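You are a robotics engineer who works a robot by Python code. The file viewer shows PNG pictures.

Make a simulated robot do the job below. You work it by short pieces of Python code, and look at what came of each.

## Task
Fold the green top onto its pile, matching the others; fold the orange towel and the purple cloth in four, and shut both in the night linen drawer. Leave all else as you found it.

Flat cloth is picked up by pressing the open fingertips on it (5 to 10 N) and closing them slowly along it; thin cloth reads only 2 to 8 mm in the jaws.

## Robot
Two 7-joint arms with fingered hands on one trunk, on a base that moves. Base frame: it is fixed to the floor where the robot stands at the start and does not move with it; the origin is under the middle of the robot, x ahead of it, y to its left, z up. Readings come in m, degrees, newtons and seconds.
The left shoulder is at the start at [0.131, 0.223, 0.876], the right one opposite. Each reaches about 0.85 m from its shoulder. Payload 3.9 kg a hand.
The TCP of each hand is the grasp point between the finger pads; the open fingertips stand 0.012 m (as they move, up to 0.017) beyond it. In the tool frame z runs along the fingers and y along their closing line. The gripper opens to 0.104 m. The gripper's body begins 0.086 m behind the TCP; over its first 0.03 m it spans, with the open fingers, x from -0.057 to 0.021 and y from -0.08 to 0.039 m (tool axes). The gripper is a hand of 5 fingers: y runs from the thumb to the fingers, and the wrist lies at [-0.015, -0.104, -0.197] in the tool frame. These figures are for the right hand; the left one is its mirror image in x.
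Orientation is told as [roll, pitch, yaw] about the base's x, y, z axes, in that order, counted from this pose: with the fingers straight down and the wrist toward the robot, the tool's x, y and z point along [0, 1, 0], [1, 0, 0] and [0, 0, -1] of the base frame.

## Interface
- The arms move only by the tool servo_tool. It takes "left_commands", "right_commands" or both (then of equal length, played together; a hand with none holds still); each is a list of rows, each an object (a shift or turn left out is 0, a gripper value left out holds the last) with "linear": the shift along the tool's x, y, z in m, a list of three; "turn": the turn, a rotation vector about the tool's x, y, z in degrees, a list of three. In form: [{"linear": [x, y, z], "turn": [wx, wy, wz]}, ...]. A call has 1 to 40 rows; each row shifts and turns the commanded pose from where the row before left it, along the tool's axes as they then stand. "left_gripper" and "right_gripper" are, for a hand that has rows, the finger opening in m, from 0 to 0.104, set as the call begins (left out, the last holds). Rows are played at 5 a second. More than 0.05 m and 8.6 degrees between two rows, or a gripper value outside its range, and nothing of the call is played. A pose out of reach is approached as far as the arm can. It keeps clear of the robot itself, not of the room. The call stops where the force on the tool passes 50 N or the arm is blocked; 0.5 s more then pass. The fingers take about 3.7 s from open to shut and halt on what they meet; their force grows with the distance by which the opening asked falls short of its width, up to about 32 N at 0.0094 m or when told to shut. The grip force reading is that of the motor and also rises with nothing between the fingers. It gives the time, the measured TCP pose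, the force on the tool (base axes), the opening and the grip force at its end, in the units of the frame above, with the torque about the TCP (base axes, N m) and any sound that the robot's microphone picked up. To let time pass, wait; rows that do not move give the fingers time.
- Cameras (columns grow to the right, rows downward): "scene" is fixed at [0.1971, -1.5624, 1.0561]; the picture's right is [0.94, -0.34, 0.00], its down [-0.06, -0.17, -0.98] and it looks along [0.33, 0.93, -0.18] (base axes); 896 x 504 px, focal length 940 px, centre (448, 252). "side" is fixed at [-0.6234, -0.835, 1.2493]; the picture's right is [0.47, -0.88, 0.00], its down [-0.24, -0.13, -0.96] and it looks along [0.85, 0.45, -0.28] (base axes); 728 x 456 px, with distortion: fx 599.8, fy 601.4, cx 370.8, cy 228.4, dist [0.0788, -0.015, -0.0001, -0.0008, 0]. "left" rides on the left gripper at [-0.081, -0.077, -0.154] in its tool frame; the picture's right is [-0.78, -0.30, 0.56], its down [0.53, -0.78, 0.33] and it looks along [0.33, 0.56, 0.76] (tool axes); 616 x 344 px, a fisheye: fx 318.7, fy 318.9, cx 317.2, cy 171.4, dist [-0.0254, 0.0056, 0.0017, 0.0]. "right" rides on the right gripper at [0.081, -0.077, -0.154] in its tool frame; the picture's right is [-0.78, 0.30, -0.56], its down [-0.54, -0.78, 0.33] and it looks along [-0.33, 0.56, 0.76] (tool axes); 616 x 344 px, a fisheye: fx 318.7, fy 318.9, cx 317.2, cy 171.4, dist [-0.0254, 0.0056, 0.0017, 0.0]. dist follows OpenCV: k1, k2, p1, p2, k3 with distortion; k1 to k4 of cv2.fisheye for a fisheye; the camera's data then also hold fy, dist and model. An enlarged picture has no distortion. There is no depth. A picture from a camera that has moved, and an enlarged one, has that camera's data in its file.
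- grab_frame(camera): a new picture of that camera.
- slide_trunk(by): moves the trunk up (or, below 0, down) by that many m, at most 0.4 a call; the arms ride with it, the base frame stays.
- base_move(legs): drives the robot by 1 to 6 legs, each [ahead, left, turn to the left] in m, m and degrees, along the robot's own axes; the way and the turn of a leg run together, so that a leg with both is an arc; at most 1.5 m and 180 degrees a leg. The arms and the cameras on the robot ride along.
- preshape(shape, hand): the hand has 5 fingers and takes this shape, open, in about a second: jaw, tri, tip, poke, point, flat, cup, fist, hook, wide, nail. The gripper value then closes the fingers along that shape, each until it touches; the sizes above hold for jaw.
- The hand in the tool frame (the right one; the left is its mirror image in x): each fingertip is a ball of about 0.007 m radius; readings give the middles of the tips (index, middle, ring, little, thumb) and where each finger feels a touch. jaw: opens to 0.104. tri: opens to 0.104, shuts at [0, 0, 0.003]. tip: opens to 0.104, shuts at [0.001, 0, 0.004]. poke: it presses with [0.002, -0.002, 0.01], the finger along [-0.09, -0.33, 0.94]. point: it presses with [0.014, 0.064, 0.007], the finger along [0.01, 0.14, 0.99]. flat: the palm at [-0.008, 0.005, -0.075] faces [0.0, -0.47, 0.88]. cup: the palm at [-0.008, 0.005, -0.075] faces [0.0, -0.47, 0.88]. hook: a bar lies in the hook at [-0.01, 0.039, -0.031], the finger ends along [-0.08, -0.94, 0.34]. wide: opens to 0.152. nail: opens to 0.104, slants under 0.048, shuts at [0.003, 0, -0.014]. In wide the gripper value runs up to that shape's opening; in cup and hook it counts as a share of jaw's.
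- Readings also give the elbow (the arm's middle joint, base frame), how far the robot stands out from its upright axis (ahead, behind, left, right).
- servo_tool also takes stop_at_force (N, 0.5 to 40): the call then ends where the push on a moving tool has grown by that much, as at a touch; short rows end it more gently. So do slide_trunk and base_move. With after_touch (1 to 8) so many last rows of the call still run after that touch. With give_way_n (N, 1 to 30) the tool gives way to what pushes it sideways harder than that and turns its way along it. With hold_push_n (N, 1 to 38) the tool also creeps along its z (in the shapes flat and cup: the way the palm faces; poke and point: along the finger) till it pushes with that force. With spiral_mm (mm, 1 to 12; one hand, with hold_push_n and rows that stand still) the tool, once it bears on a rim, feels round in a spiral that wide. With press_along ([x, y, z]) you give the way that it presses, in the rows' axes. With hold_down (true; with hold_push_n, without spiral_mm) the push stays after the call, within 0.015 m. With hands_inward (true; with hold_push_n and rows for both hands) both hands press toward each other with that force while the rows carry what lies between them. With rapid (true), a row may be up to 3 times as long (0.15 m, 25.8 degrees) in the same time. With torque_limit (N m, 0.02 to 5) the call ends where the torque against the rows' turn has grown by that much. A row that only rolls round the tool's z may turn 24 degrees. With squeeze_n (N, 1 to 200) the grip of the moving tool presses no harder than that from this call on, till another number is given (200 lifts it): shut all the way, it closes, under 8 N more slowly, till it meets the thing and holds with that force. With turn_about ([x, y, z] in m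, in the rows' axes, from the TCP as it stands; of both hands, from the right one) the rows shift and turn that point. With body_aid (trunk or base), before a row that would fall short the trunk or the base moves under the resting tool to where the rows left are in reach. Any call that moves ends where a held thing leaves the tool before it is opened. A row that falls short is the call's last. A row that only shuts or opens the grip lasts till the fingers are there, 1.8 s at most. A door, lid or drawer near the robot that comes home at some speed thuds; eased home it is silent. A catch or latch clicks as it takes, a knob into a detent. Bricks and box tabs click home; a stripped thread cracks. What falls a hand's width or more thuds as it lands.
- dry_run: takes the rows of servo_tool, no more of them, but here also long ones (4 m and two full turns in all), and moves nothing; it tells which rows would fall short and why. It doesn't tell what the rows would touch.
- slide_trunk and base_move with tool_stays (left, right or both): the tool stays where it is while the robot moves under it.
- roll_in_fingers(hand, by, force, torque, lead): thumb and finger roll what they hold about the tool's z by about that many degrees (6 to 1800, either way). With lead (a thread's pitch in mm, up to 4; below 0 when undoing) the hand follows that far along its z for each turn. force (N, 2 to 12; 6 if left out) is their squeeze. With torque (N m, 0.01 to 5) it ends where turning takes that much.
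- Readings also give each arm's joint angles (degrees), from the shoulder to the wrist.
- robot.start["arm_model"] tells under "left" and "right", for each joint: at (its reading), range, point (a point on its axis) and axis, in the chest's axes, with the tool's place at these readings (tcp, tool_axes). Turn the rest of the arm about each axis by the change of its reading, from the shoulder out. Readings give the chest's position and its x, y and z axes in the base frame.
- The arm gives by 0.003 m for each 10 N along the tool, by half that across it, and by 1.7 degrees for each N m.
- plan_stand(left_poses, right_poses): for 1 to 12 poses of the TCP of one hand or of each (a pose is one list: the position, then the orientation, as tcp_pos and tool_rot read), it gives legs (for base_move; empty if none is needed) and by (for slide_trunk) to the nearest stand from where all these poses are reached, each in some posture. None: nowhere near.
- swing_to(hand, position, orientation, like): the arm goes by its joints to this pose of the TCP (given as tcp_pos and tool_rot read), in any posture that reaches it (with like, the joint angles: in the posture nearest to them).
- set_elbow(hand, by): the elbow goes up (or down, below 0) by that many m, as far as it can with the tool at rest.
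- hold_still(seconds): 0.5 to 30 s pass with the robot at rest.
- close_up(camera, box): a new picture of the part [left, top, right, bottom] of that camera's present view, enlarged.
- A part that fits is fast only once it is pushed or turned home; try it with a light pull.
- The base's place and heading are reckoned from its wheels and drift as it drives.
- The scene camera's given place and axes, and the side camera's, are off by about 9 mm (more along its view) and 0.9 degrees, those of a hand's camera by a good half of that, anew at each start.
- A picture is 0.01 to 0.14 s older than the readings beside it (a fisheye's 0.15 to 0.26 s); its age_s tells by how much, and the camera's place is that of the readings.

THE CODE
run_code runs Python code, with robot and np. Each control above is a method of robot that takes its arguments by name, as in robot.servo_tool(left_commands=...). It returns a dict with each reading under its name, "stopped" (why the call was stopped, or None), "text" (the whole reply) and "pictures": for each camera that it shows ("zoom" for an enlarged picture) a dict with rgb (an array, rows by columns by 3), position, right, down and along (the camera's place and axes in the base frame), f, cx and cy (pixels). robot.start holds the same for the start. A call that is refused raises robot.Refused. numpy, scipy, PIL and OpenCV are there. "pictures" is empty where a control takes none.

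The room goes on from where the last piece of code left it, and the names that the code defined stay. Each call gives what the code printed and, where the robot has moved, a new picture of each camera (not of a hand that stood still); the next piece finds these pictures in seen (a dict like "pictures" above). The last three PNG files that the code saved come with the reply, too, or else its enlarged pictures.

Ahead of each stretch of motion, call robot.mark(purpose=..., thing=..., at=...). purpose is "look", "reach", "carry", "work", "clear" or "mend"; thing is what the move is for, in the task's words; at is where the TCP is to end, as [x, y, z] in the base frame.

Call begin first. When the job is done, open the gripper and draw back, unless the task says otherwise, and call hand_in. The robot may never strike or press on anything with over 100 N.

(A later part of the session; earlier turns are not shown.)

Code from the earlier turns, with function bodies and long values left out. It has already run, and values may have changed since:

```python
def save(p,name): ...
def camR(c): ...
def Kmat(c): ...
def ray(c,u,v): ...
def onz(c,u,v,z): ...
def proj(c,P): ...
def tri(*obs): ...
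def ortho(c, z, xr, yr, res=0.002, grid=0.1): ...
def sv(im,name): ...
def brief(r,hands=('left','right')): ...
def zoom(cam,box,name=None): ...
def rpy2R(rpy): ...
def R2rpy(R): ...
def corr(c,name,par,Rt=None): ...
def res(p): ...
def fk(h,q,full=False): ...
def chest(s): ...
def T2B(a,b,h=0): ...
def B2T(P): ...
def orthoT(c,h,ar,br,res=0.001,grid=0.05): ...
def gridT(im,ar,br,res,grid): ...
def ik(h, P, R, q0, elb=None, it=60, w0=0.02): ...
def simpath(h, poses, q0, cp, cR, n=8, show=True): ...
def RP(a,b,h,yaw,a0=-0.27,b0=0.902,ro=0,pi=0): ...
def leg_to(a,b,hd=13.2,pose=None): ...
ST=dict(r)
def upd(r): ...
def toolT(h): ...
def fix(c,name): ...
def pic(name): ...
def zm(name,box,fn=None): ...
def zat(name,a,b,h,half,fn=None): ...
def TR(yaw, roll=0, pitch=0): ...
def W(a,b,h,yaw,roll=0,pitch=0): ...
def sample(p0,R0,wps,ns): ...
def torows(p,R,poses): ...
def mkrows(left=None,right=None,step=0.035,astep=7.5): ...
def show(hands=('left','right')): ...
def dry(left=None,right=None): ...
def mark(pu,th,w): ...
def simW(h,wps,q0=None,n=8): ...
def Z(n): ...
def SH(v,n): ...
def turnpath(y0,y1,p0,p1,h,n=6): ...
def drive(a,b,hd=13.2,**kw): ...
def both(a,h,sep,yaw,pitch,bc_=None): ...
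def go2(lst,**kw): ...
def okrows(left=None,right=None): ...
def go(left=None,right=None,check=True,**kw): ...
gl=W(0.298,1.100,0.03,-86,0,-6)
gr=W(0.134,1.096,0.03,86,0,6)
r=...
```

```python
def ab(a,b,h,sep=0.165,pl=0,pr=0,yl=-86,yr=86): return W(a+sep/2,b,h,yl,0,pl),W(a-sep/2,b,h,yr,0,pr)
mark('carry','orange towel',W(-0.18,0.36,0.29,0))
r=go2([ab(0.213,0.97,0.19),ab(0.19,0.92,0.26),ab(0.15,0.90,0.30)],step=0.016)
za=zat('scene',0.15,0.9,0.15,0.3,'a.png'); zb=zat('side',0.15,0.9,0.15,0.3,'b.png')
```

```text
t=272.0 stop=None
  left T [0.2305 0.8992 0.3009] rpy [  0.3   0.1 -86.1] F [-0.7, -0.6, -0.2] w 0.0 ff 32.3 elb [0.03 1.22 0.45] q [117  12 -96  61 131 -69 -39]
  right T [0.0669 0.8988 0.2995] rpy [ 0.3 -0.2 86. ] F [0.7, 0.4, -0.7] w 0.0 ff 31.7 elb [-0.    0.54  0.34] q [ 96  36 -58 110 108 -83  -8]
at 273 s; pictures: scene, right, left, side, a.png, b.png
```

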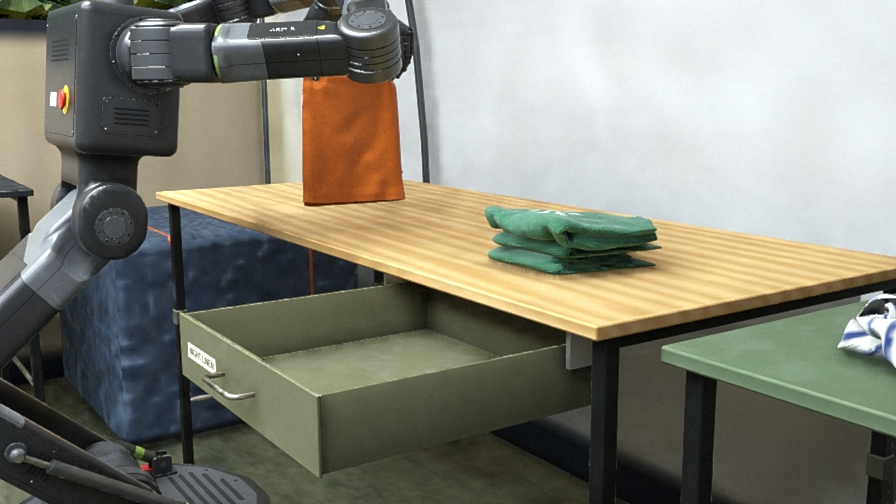

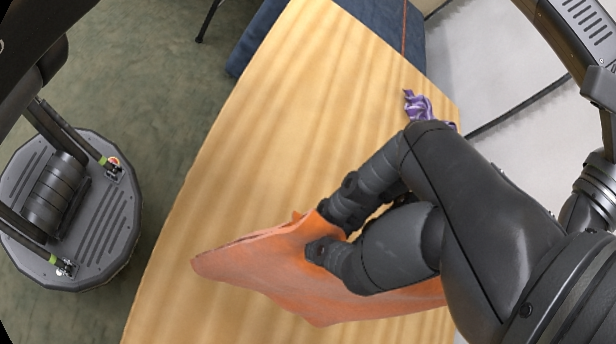

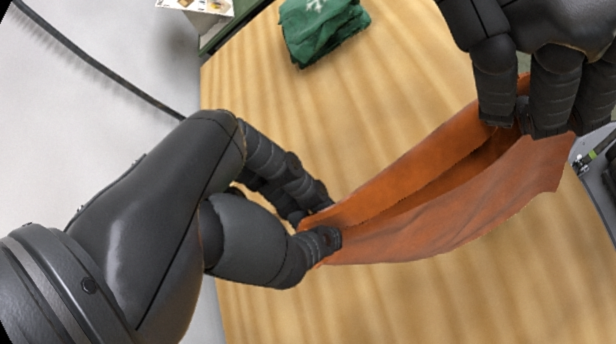

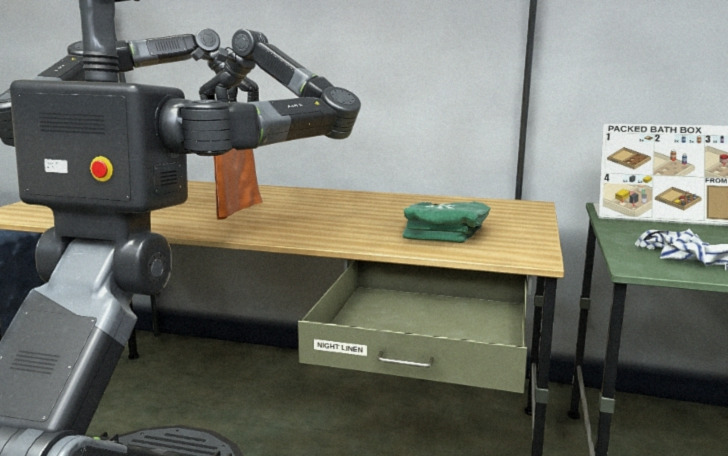

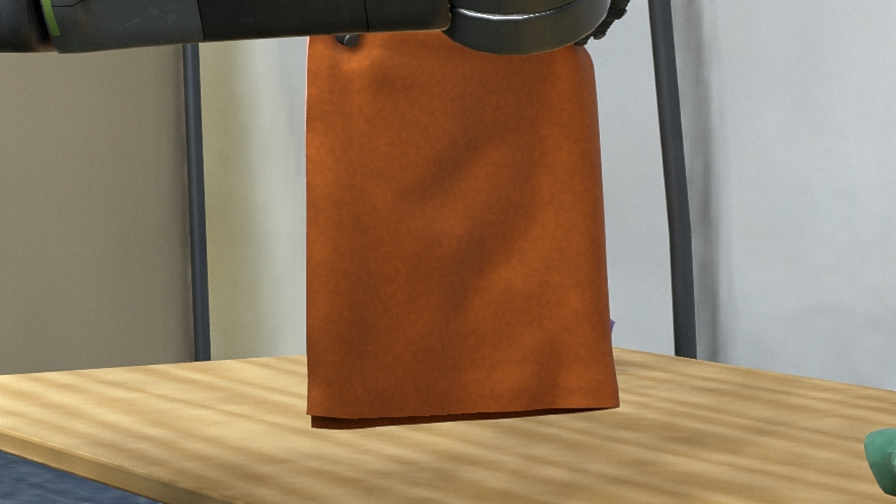

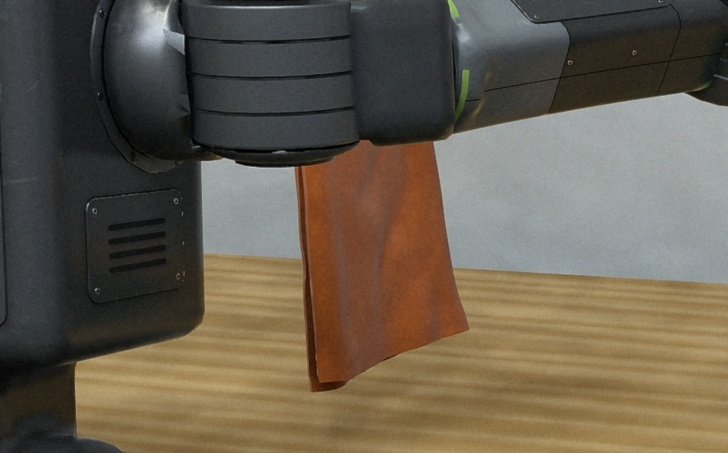

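```python
def drive2(pts,**kw):
    pose=np.array(ST['robot x, y, heading']); legs=[]
    for a,b in pts:
        legs.append(leg_to(a,b,13.2,pose)); pose=np.r_[T2B(a,b)[:2],13.2]
    r=upd(robot.base_move(legs=legs,**kw)); p=r['robot x, y, heading']; print('base',B2T(np.r_[p[:2],0])[:2],p[2],r['stopped']); return r
r=drive2([(-0.60,0.80),(-0.645,0.41)]); show()
cl=pic('left'); cr=pic('right')
sv(np.hstack([orthoT(cl,-0.043,(-0.42,0.05),(0.0,0.6),0.001),orthoT(cr,-0.043,(-0.42,0.05),(0.0,0.6),0.001)]),'c.png')
```

```text
base [-0.6466  0.4254] 13.1 None
t=280.3 stop=None
  left T [-0.103   0.3731  0.3005] rpy [  0.3   0.1 -86.3] F [-0.7, -0.4, -0.1] w 0.0 ff 31.8 elb [-0.3   0.69  0.45] q [117  12 -96  61 131 -69 -39]
  right T [-0.2667  0.3738  0.2994] rpy [ 0.3 -0.3 85.9] F [0.7, 0.1, -0.6] w 0.0 ff 31.7 elb [-0.34  0.02  0.34] q [ 96  37 -58 110 108 -83  -8]
at 281 s; pictures: scene, right, left, side, c.png
```

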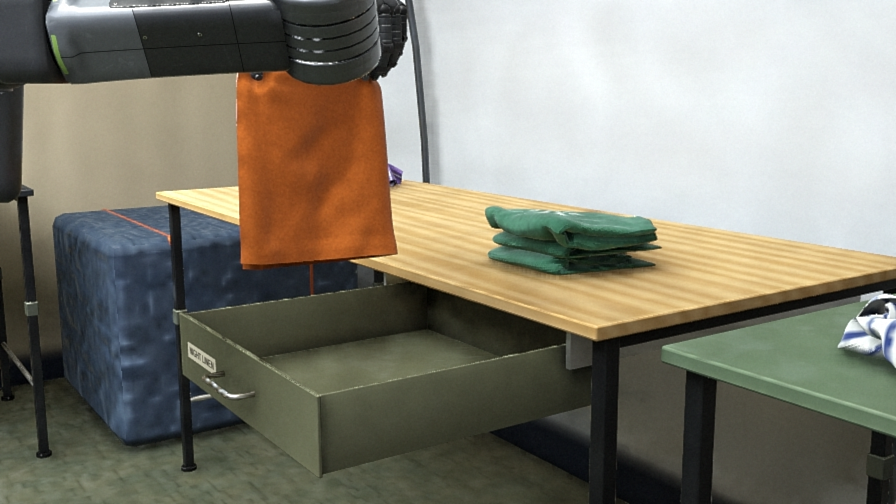

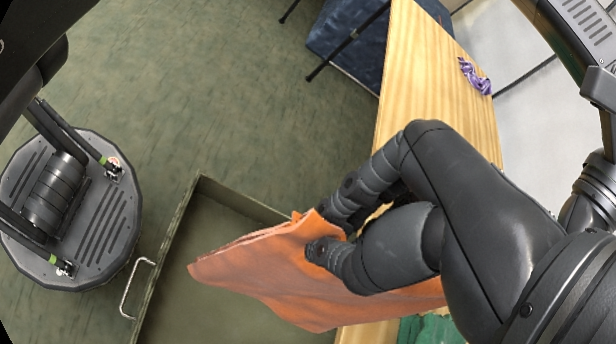

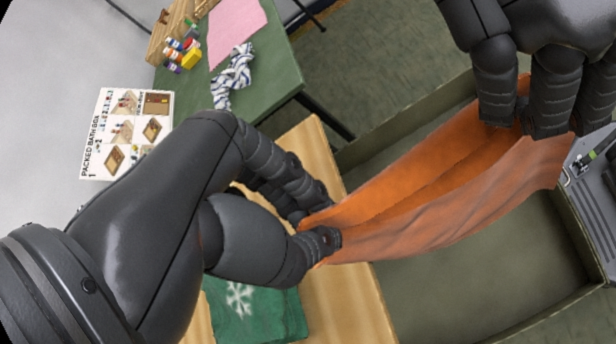

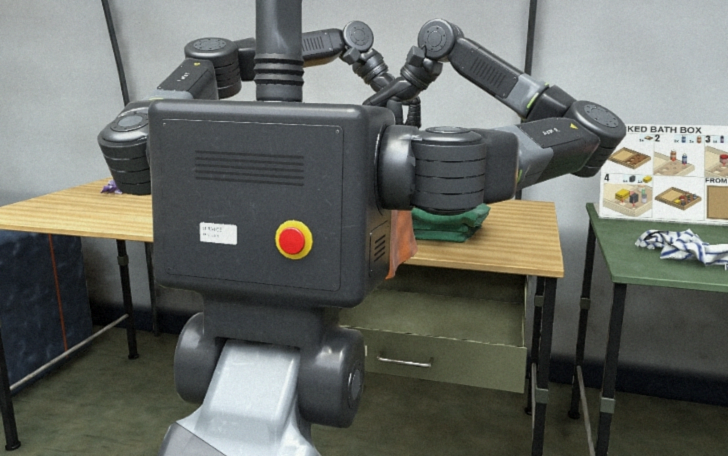

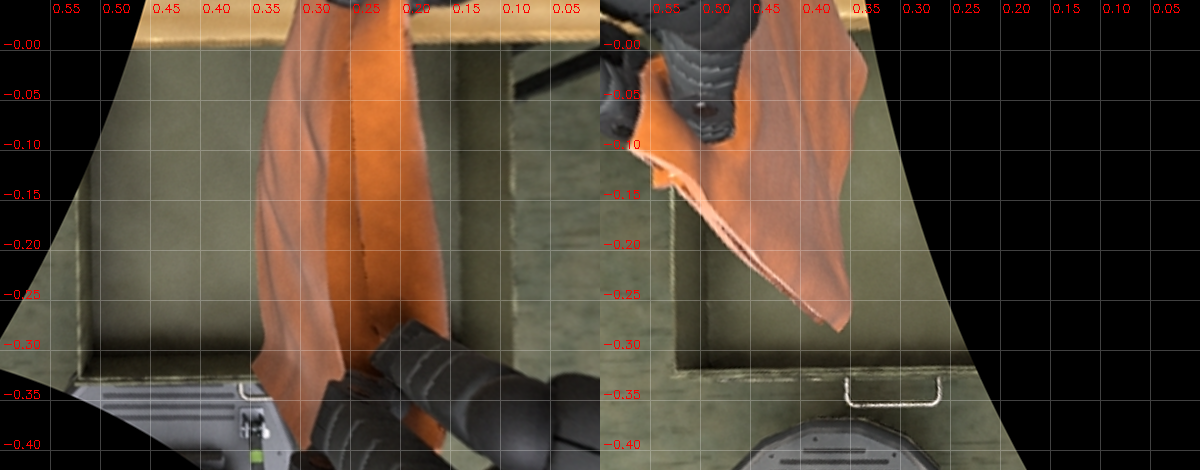

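```python
ac=-0.18
mark('work','orange towel',W(ac,0.485,-0.005,0))
pth=[ab(ac,0.335,0.16),ab(ac,0.335,0.13),ab(ac,0.375,0.10),ab(ac,0.42,0.065),ab(ac,0.487,-0.002)]
assert okrows([x[0] for x in pth+[ab(ac,0.38,-0.095,pl=10,pr=-10)]],[x[1] for x in pth+[ab(ac,0.38,-0.095,pl=10,pr=-10)]])
r=go2(pth,step=[0.018,0.012,0.012,0.012,0.012])
za=zat('scene',ac,0.42,-0.05,0.22,'a.png')
sv(np.hstack([orthoT(pic('left'),-0.123,(-0.35,0.0),(0.22,0.58),0.0006),orthoT(pic('right'),-0.123,(-0.35,0.0),(0.22,0.58),0.0006)]),'c.png')
```

```text
t=288.3 stop=None
  left T [-0.0962  0.4881 -0.0028] rpy [  0.3   0.  -86.3] F [-0.9, -0.6, -0.2] w 0.0 ff 31.8 elb [-0.31  0.78  0.29] q [  89   27 -104   70  123  -47  -59]
  right T [-0.2607  0.4874 -0.0027] rpy [-0.1  0.  85.9] F [0.5, 0.1, -0.4] w 0.0 ff 31.6 elb [-0.34  0.09  0.18] q [ 65  23 -79 104  69 -58 -11]
at 288 s; pictures: scene, right, left, side, a.png, c.png
```

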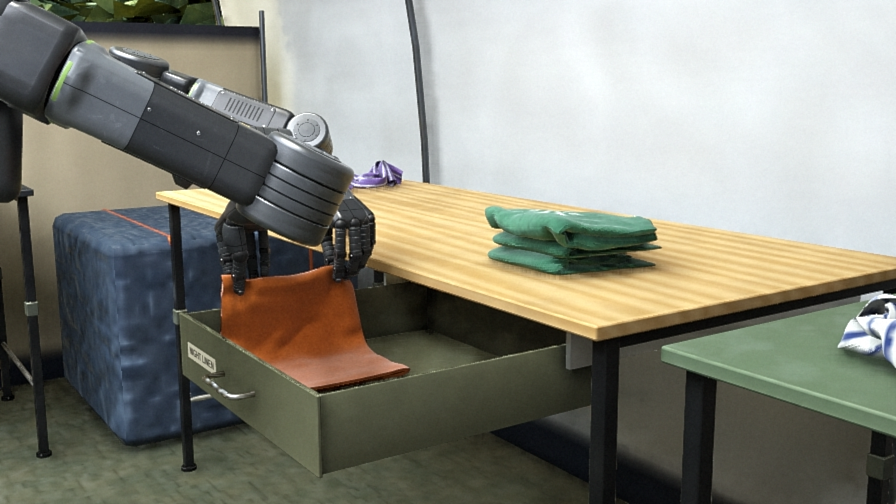

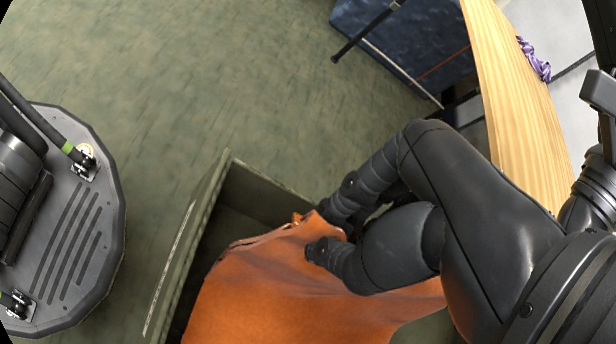

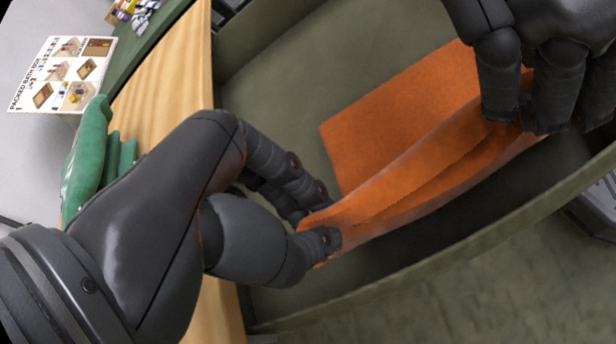

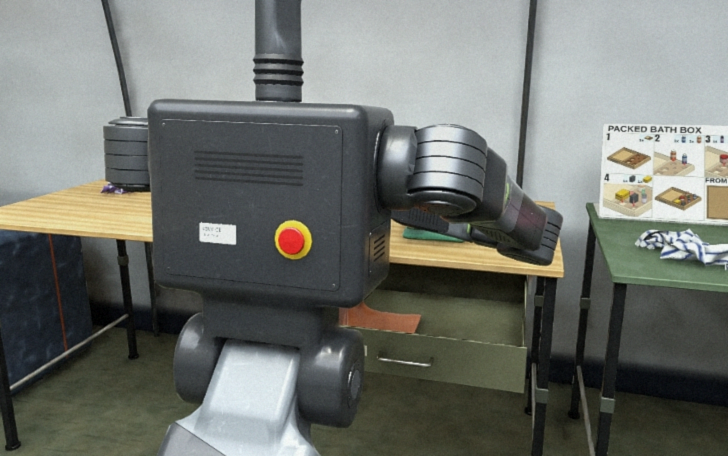

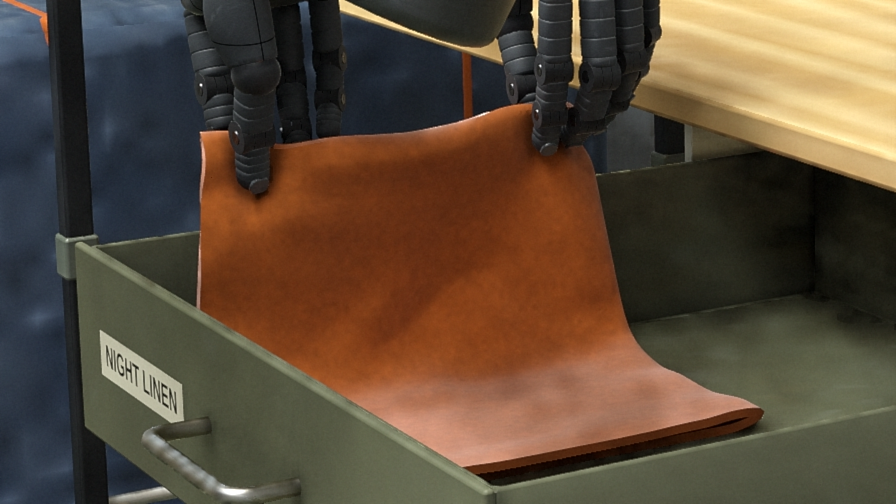

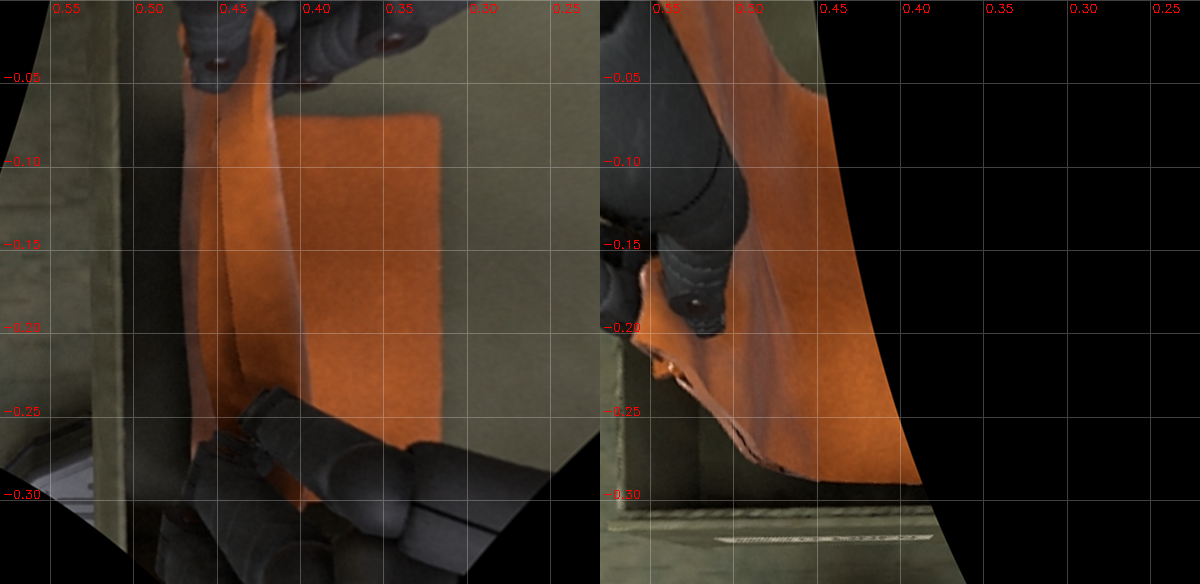

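```python
P,e=tri((za,760,410),(pic('left'),319.5,126)); print(B2T(P),e)
mark('work','orange towel',W(ac,0.35,-0.095,0))
r=go2([ab(ac,0.45,-0.008),ab(ac,0.40,-0.04,pl=3,pr=-6),ab(ac,0.368,-0.072,pl=6,pr=-12)],step=0.010)
za=zat('scene',ac,0.40,-0.09,0.18,'a.png'); zb=zat('side',ac,0.38,-0.1,0.16,'b.png')
sv(np.hstack([orthoT(pic('left'),-0.12,(-0.35,0.0),(0.22,0.58),0.0006),orthoT(pic('right'),-0.12,(-0.35,0.0),(0.22,0.58),0.0006)]),'c.png')
```

```text
[-0.0692  0.317  -0.1228] [0.0021, 0.0021]
t=292.5 stop=None
  left T [-0.0975  0.3679 -0.0722] rpy [ -0.2   6.2 -85.8] F [-0.9, -0.8, 0.2] w 0.0 ff 32.1 elb [-0.29  0.65  0.25] q [  83    3 -109   50  119  -45  -53]
  right T [-0.2629  0.3683 -0.0717] rpy [  0.2 -11.9  85.7] F [1.1, 0.6, -0.6] w 0.0 ff 31.8 elb [-0.43 -0.02  0.16] q [ 50  45 -74 104  89 -41 -46]
at 294 s; pictures: scene, right, left, side, a.png, b.png, c.png
```

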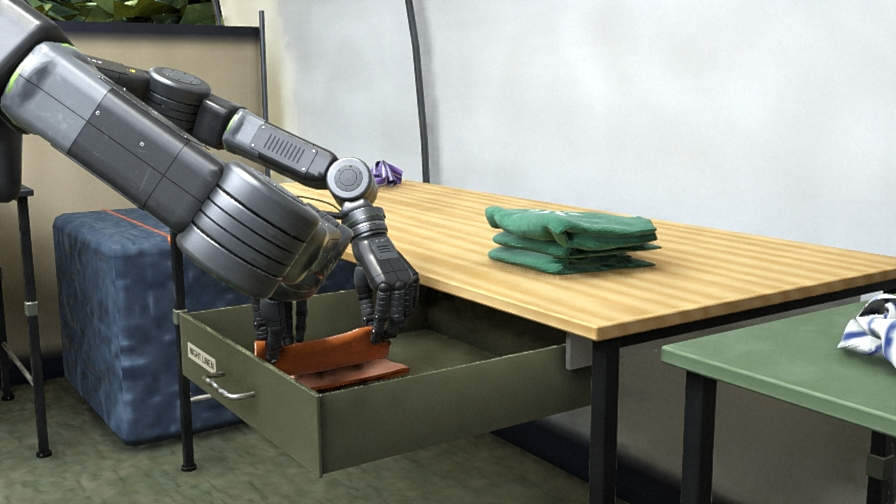

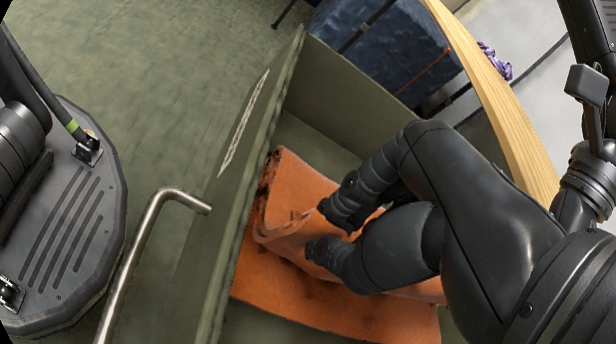

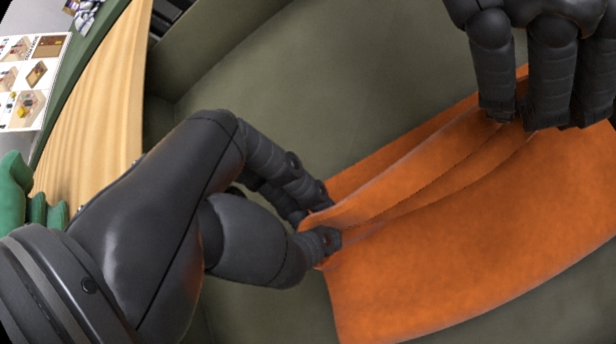

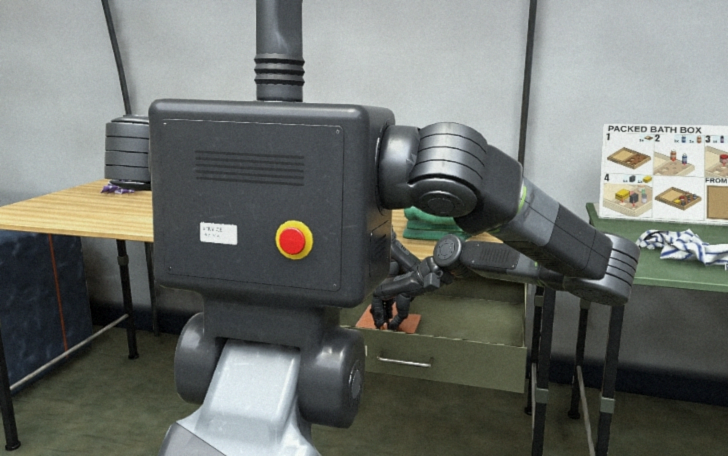

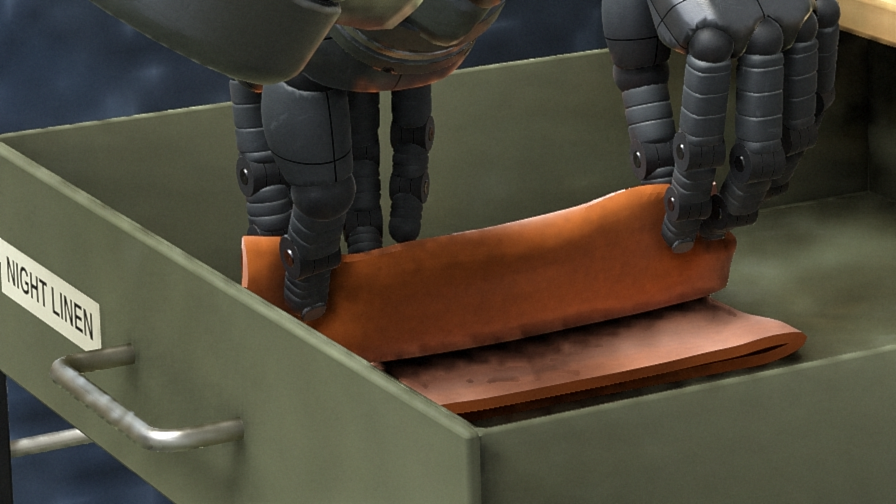

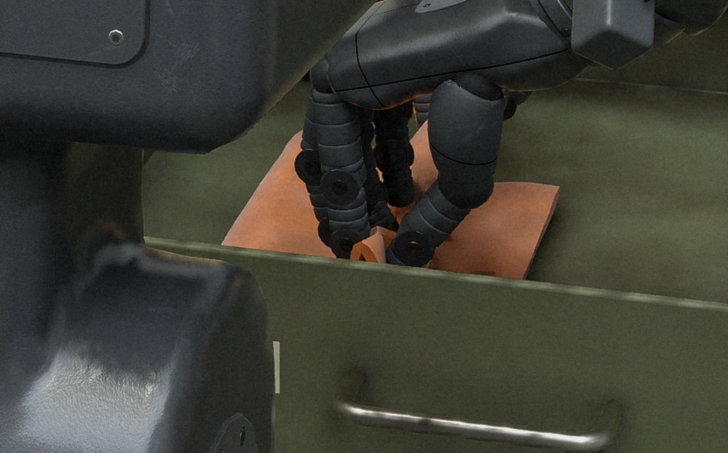

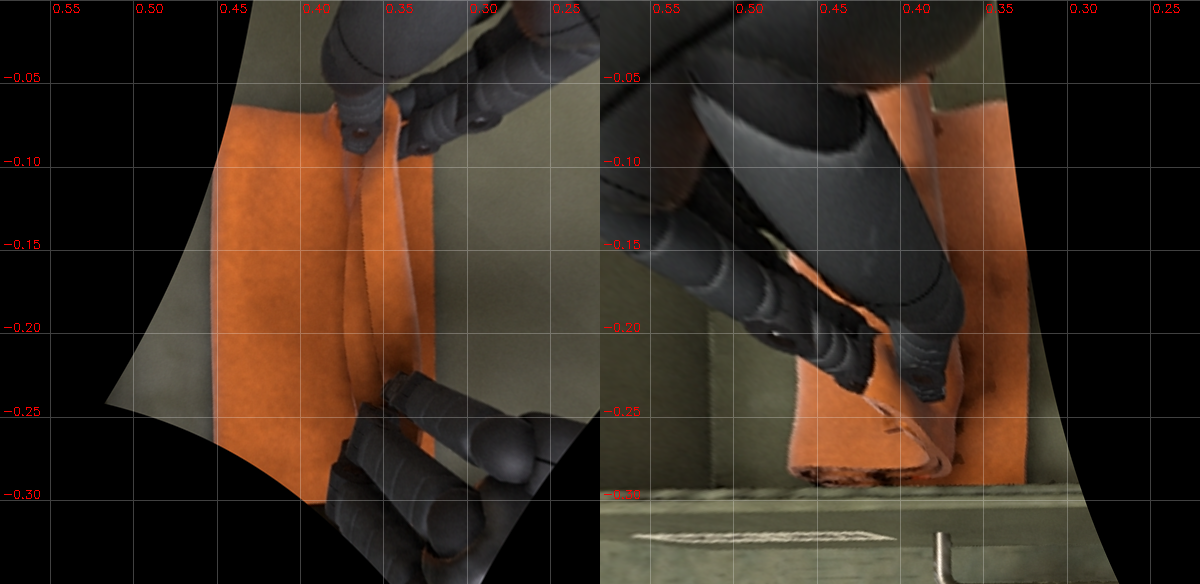

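```python
r=go2([ab(ac,0.348,-0.092,pl=10,pr=-18)],step=0.007)
mark('clear','orange towel',W(ac,0.30,0.1,0))
r=go2([ab(ac,0.348,-0.091,pl=10,pr=-18)]*3+[ab(ac,0.345,-0.089,pl=10,pr=-17),ab(ac,0.295,-0.088,pl=8,pr=-10),ab(ac,0.28,-0.05,pl=5,pr=-6)],lg=0.028,rg=0.028,step=0.009)
za=zat('scene',ac,0.38,-0.11,0.16,'a.png'); zb=zat('side',ac,0.38,-0.1,0.16,'b.png')
zat('right',ac-0.03,0.38,-0.11,0.12,'c.png');
```

```text
t=298.7 stop=None
  left T [-0.0974  0.3475 -0.0916] rpy [  0.   10.  -86.2] F [-0.7, -0.7, 0.4] w 0.0 ff 32.0 elb [-0.3   0.61  0.24] q [  79   -4 -106   40  114  -49  -52]
  right T [-0.2625  0.3481 -0.0914] rpy [ -0.3 -18.   86.5] F [1.2, 0.7, 0.6] w 0.0 ff 32.5 elb [-0.46 -0.03  0.15] q [ 44  47 -70  99 104 -38 -66]
t=302.3 stop=None
  left T [-0.0962  0.2802 -0.0497] rpy [ -0.1   5.1 -85.8] F [-0.3, -0.4, -0.1] w 0.0293 ff 0.0 elb [-0.31  0.57  0.23] q [ 78 -11 -92  33 104 -53 -51]
  right T [-0.2626  0.2795 -0.0504] rpy [ 0.1 -6.1 85.8] F [0.0, 0.0, -0.4] w 0.026 ff 0.0 elb [-0.46 -0.06  0.2 ] q [ 53  56 -72 107  95 -47 -51]
at 302 s; pictures: scene, right, left, side, a.png, b.png, c.png
```

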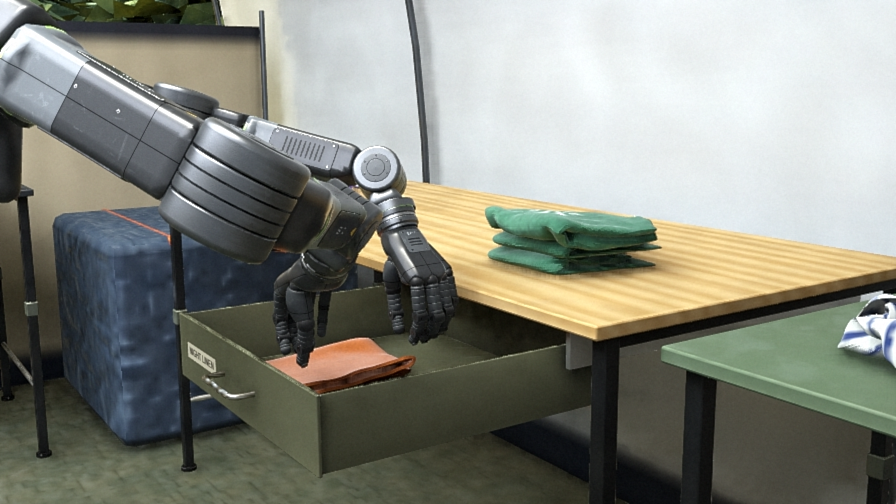

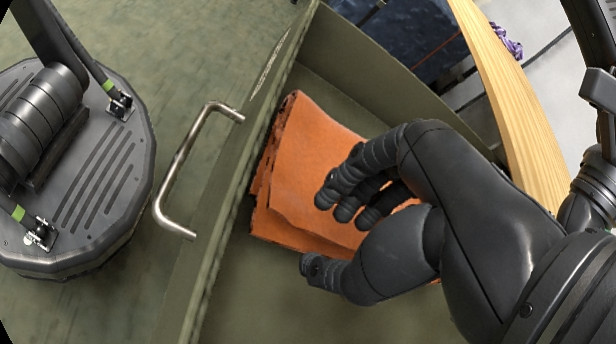

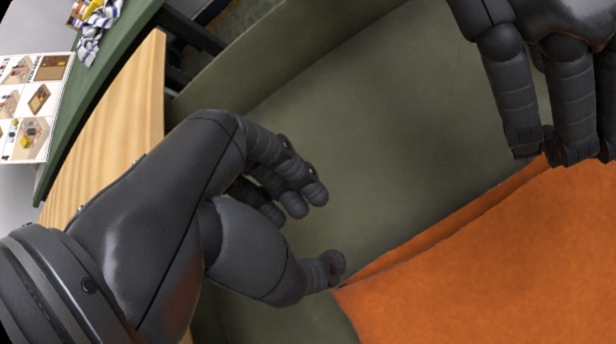

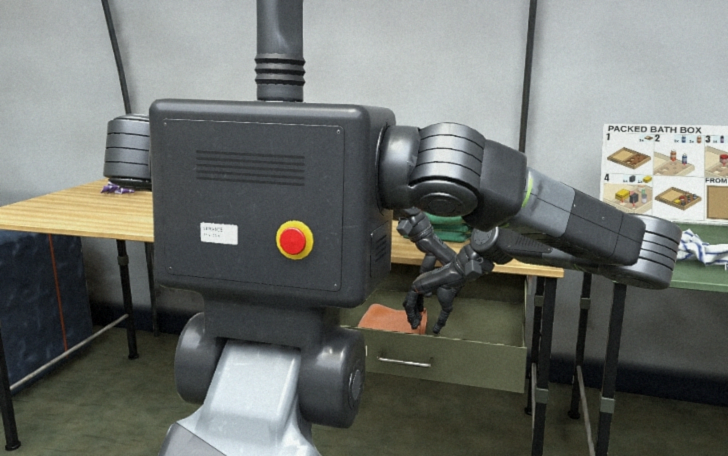

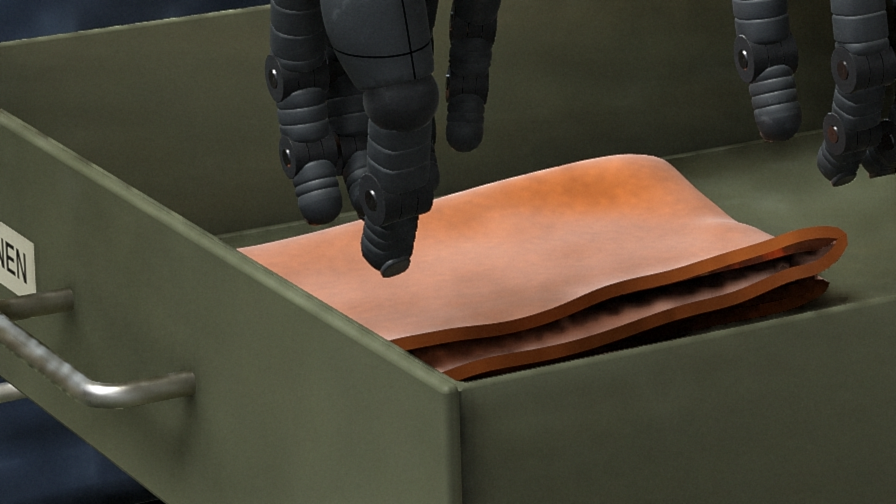

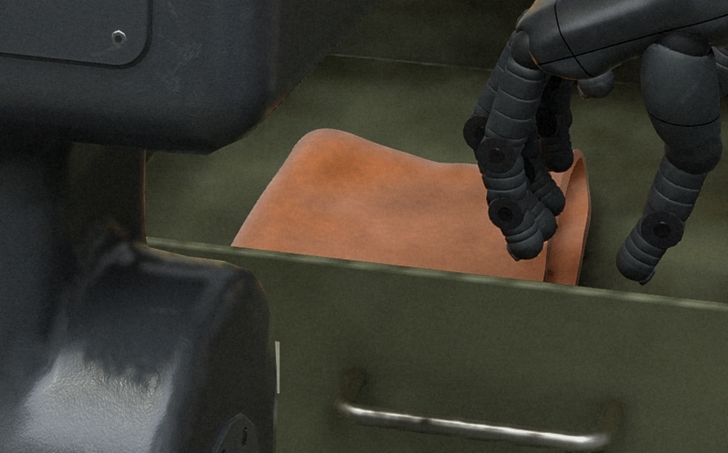

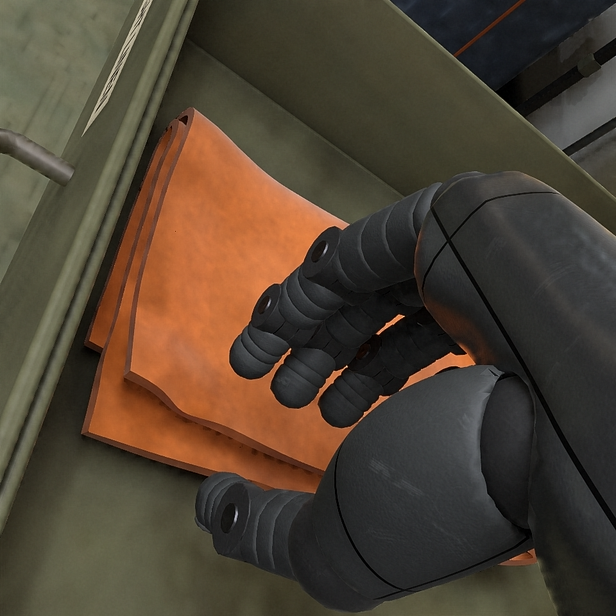

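```python
r=go(left=[W(-0.11,0.36,0.08,-75),W(-0.19,0.54,0.16,-38,0,-5)],right=[W(-0.27,0.26,0.07,75),W(-0.22,0.22,0.16,38,0,-5)],lg=0.05,rg=0.05)
z1=zat('left',-0.18,0.38,-0.115,0.16,'a.png'); z2=zat('right',-0.18,0.38,-0.115,0.16,'b.png')
sv(np.hstack([orthoT(z1,-0.115,(-0.35,0.0),(0.2,0.56),0.0006),orthoT(z2,-0.115,(-0.35,0.0),(0.2,0.56),0.0006)]),'c.png')
```

```text
t=305.3 stop=None
  left T [-0.1914  0.5413  0.1586] rpy [ -0.4  -5.3 -38.1] F [-0.2, -0.3, 0.0] w 0.0496 ff 0.1 elb [-0.41  0.9   0.37] q [106  55 -99 124  69 -51  41]
  right T [-0.2193  0.2202  0.1603] rpy [-0.1 -5.1 37.9] F [-0.1, -0.1, -0.1] w 0.0474 ff 0.0 elb [-0.49 -0.1   0.29] q [ 73  70 -61 128  75 -61  20]
at 305 s; pictures: scene, right, left, side, a.png, b.png, c.png
```

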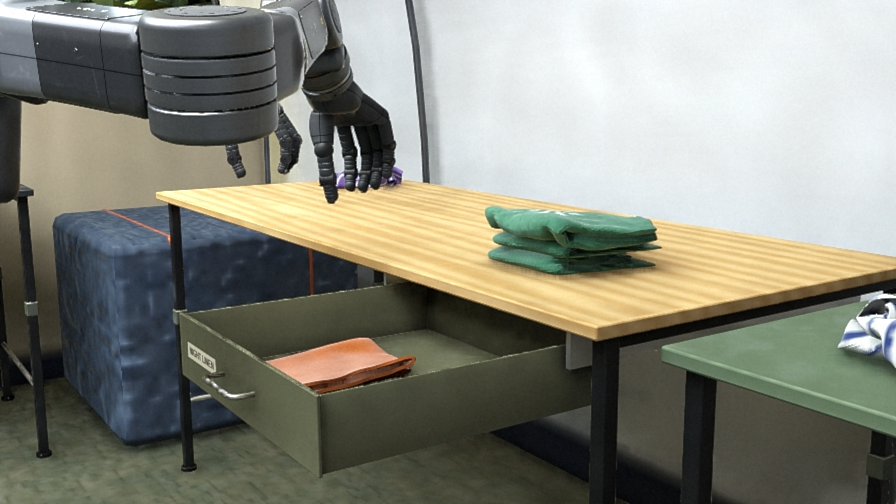

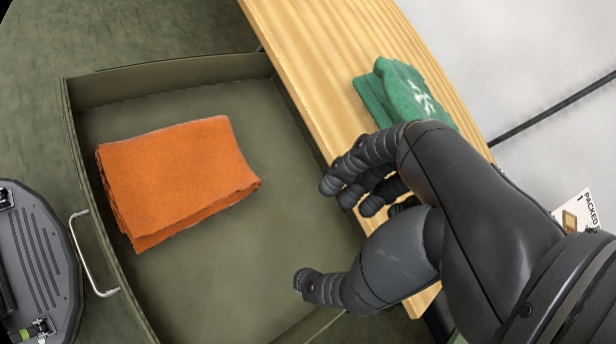

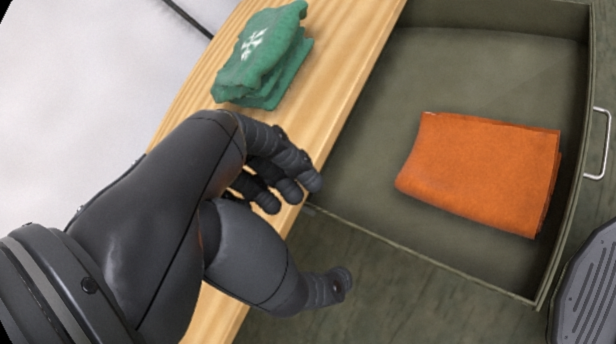

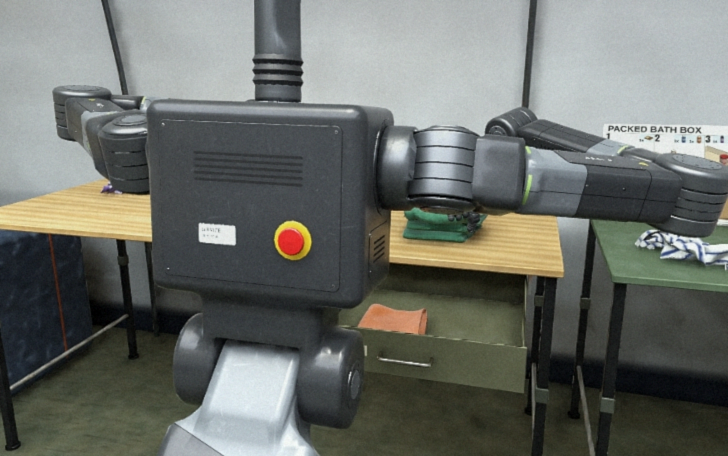

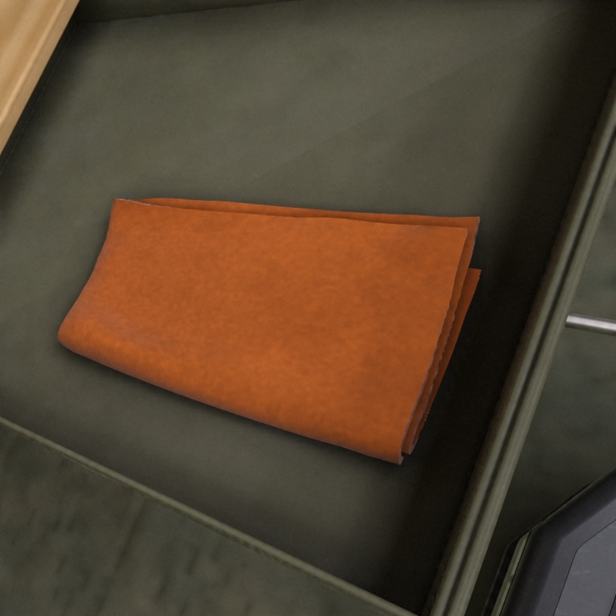

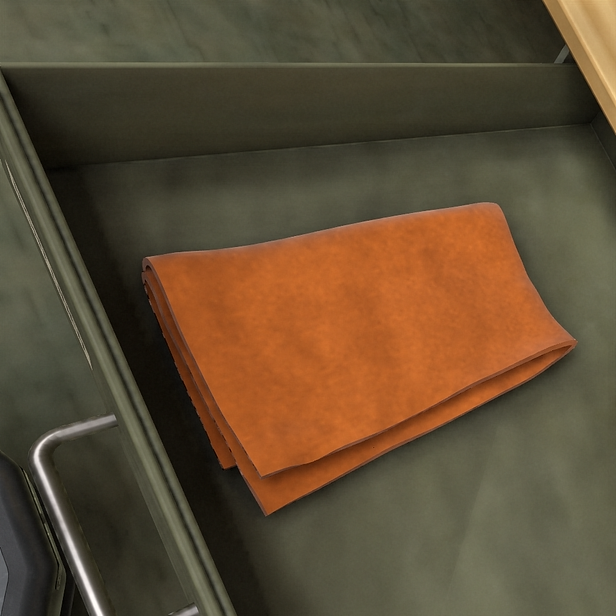

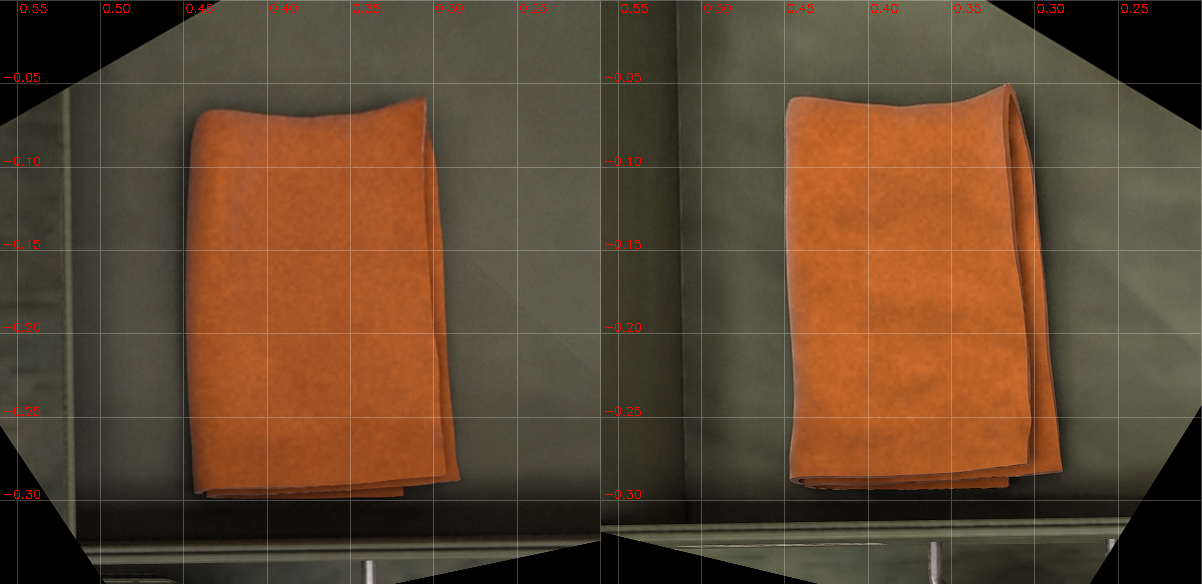

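```python
for n,(u,v) in dict(third=((480,217),(267,516)),top=((467,229),(260,475)),bottom=((481,269),(224,470)),far=((117,200),(576,341))).items():
    P,e=tri((z1,*u),(z2,*v)); print(n,B2T(P),e)
mark('mend','orange towel',W(-0.235,0.31,-0.11,88,0,-20))
r=go(right=[W(-0.235,0.27,0.0,80,0,-16),W(-0.235,0.290,-0.085,88,0,-20)],rg=0.04,step=[0.03,0.018])
r=go(right=[W(-0.235,0.293,-0.115,88,0,-20)],step=0.004,stop_at_force=3)
print(r.get('right_touch')); p,R=toolT('right'); print([B2T(p+R@np.array(t)) for t in ST['right_fingertips']])
zm('right',[210,140,400,330],'a.png'); zat('left',-0.22,0.31,-0.115,0.08,'b.png');
```

```text
third [-0.2851  0.2833 -0.1161] [0.0031, 0.0031]
top [-0.2832  0.3027 -0.098 ] [0.0027, 0.0027]
bottom [-0.2943  0.316  -0.1183] [0.0029, 0.0029]
far [-0.0656  0.3131 -0.1   ] [0.0042, 0.0042]
t=308.6 stop=None
  right T [-0.2364  0.2902 -0.0852] rpy [  0.3 -19.8  88.1] F [0.6, -0.1, -0.8] w 0.04 ff 0.0 elb [-0.47 -0.04  0.16] q [ 43  50 -64  90 117 -49 -82]
t=310.7 stop=stopped in row 8 (right hand): the force on the tool changed by as much as was asked; the commanded pose now lies on the row's line, as far along as the tool got
  right T [-0.2357  0.2922 -0.1062] rpy [  0.1 -20.2  88.2] F [0.7, -0.3, 0.1] w 0.04 ff 0.0 elb [-0.47 -0.03  0.15] q [ 42  48 -65  87 118 -48 -86]
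[None, None, None, None, [0.0045, -0.0313, 0.0112]]
[array([-0.2413,  0.3189, -0.1007]), array([-0.2246,  0.318 , -0.0992]), array([-0.2084,  0.3183, -0.097 ]), array([-0.192 ,  0.3149, -0.0844]), array([-0.2366,  0.2665, -0.1191])]
at 311 s; pictures: scene, right, side, a.png, b.png
```

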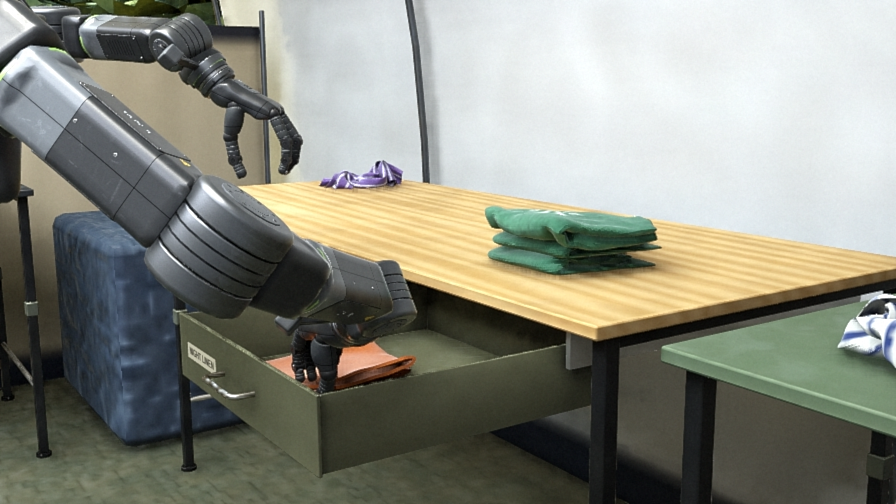

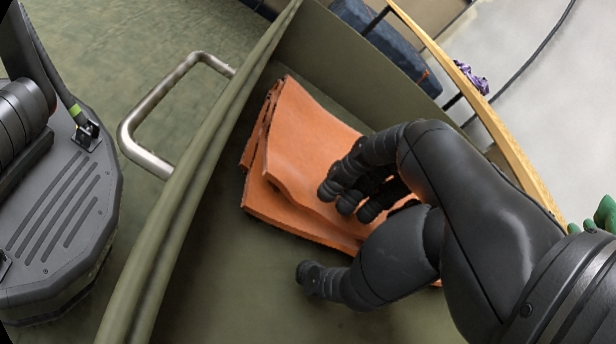

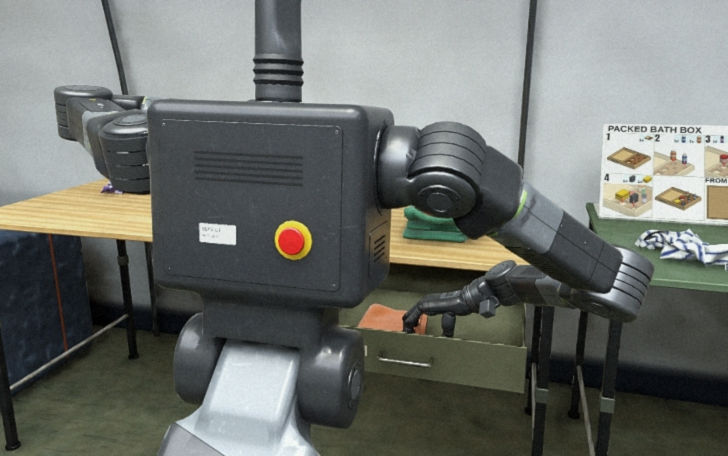

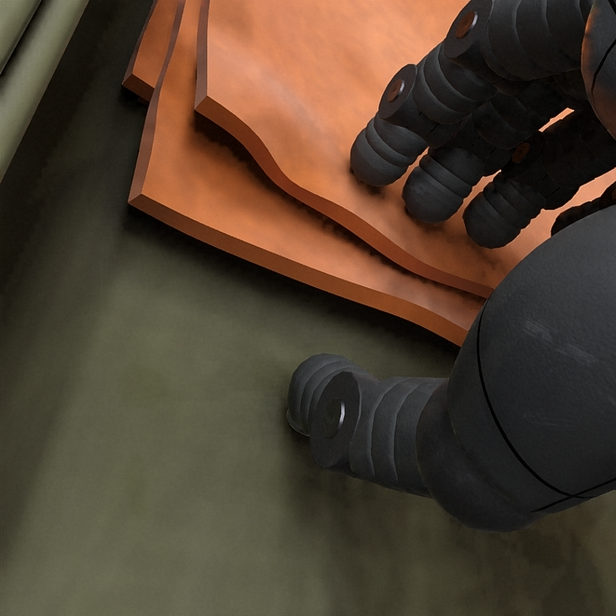

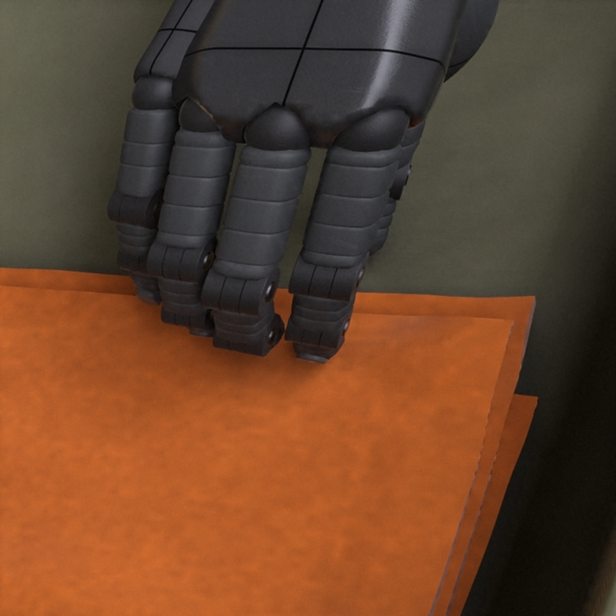

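```python
r=upd(robot.servo_tool(right_commands=SH([0,0.019,0.002],7)+Z(4),right_gripper=0.0)); show(['right']); print(r['right_fingertips'])
zm('right',[210,140,400,330],'a.png')
t=B2T(toolT('right')[0])
r=go(right=[W(t[0],t[1]+0.012,t[2]+0.018,88,0,-20),W(t[0]-0.003,t[1]+0.04,t[2]+0.045,89,0,-20)],step=0.008)
zm('right',[200,60,400,300],'b.png'); zat('scene',-0.2,0.36,-0.09,0.15,'c.png');
```

```text
t=313.3 stop=None
  right T [-0.2343  0.3107 -0.102 ] rpy [  0.1 -20.2  88.2] F [0.8, -0.1, -0.7] w 0.0 ff 32.1 elb [-0.46 -0.02  0.15] q [ 43  46 -66  88 116 -47 -83]
[[0.0072, 0.0043, 0.0038], [-0.0096, 0.0002, 0.0034], [-0.0272, 0.0004, -0.0002], [-0.0429, 0.0018, -0.0124], [-0.001, -0.0011, 0.0021]]
t=315.4 stop=None
  right T [-0.2375  0.3502 -0.0561] rpy [  0.  -19.9  88.9] F [0.3, -0.4, -0.5] w 0.0 ff 2.5 elb [-0.44 -0.02  0.16] q [ 48  46 -68  96 110 -45 -69]
at 316 s; pictures: scene, right, side, a.png, b.png, c.png
```

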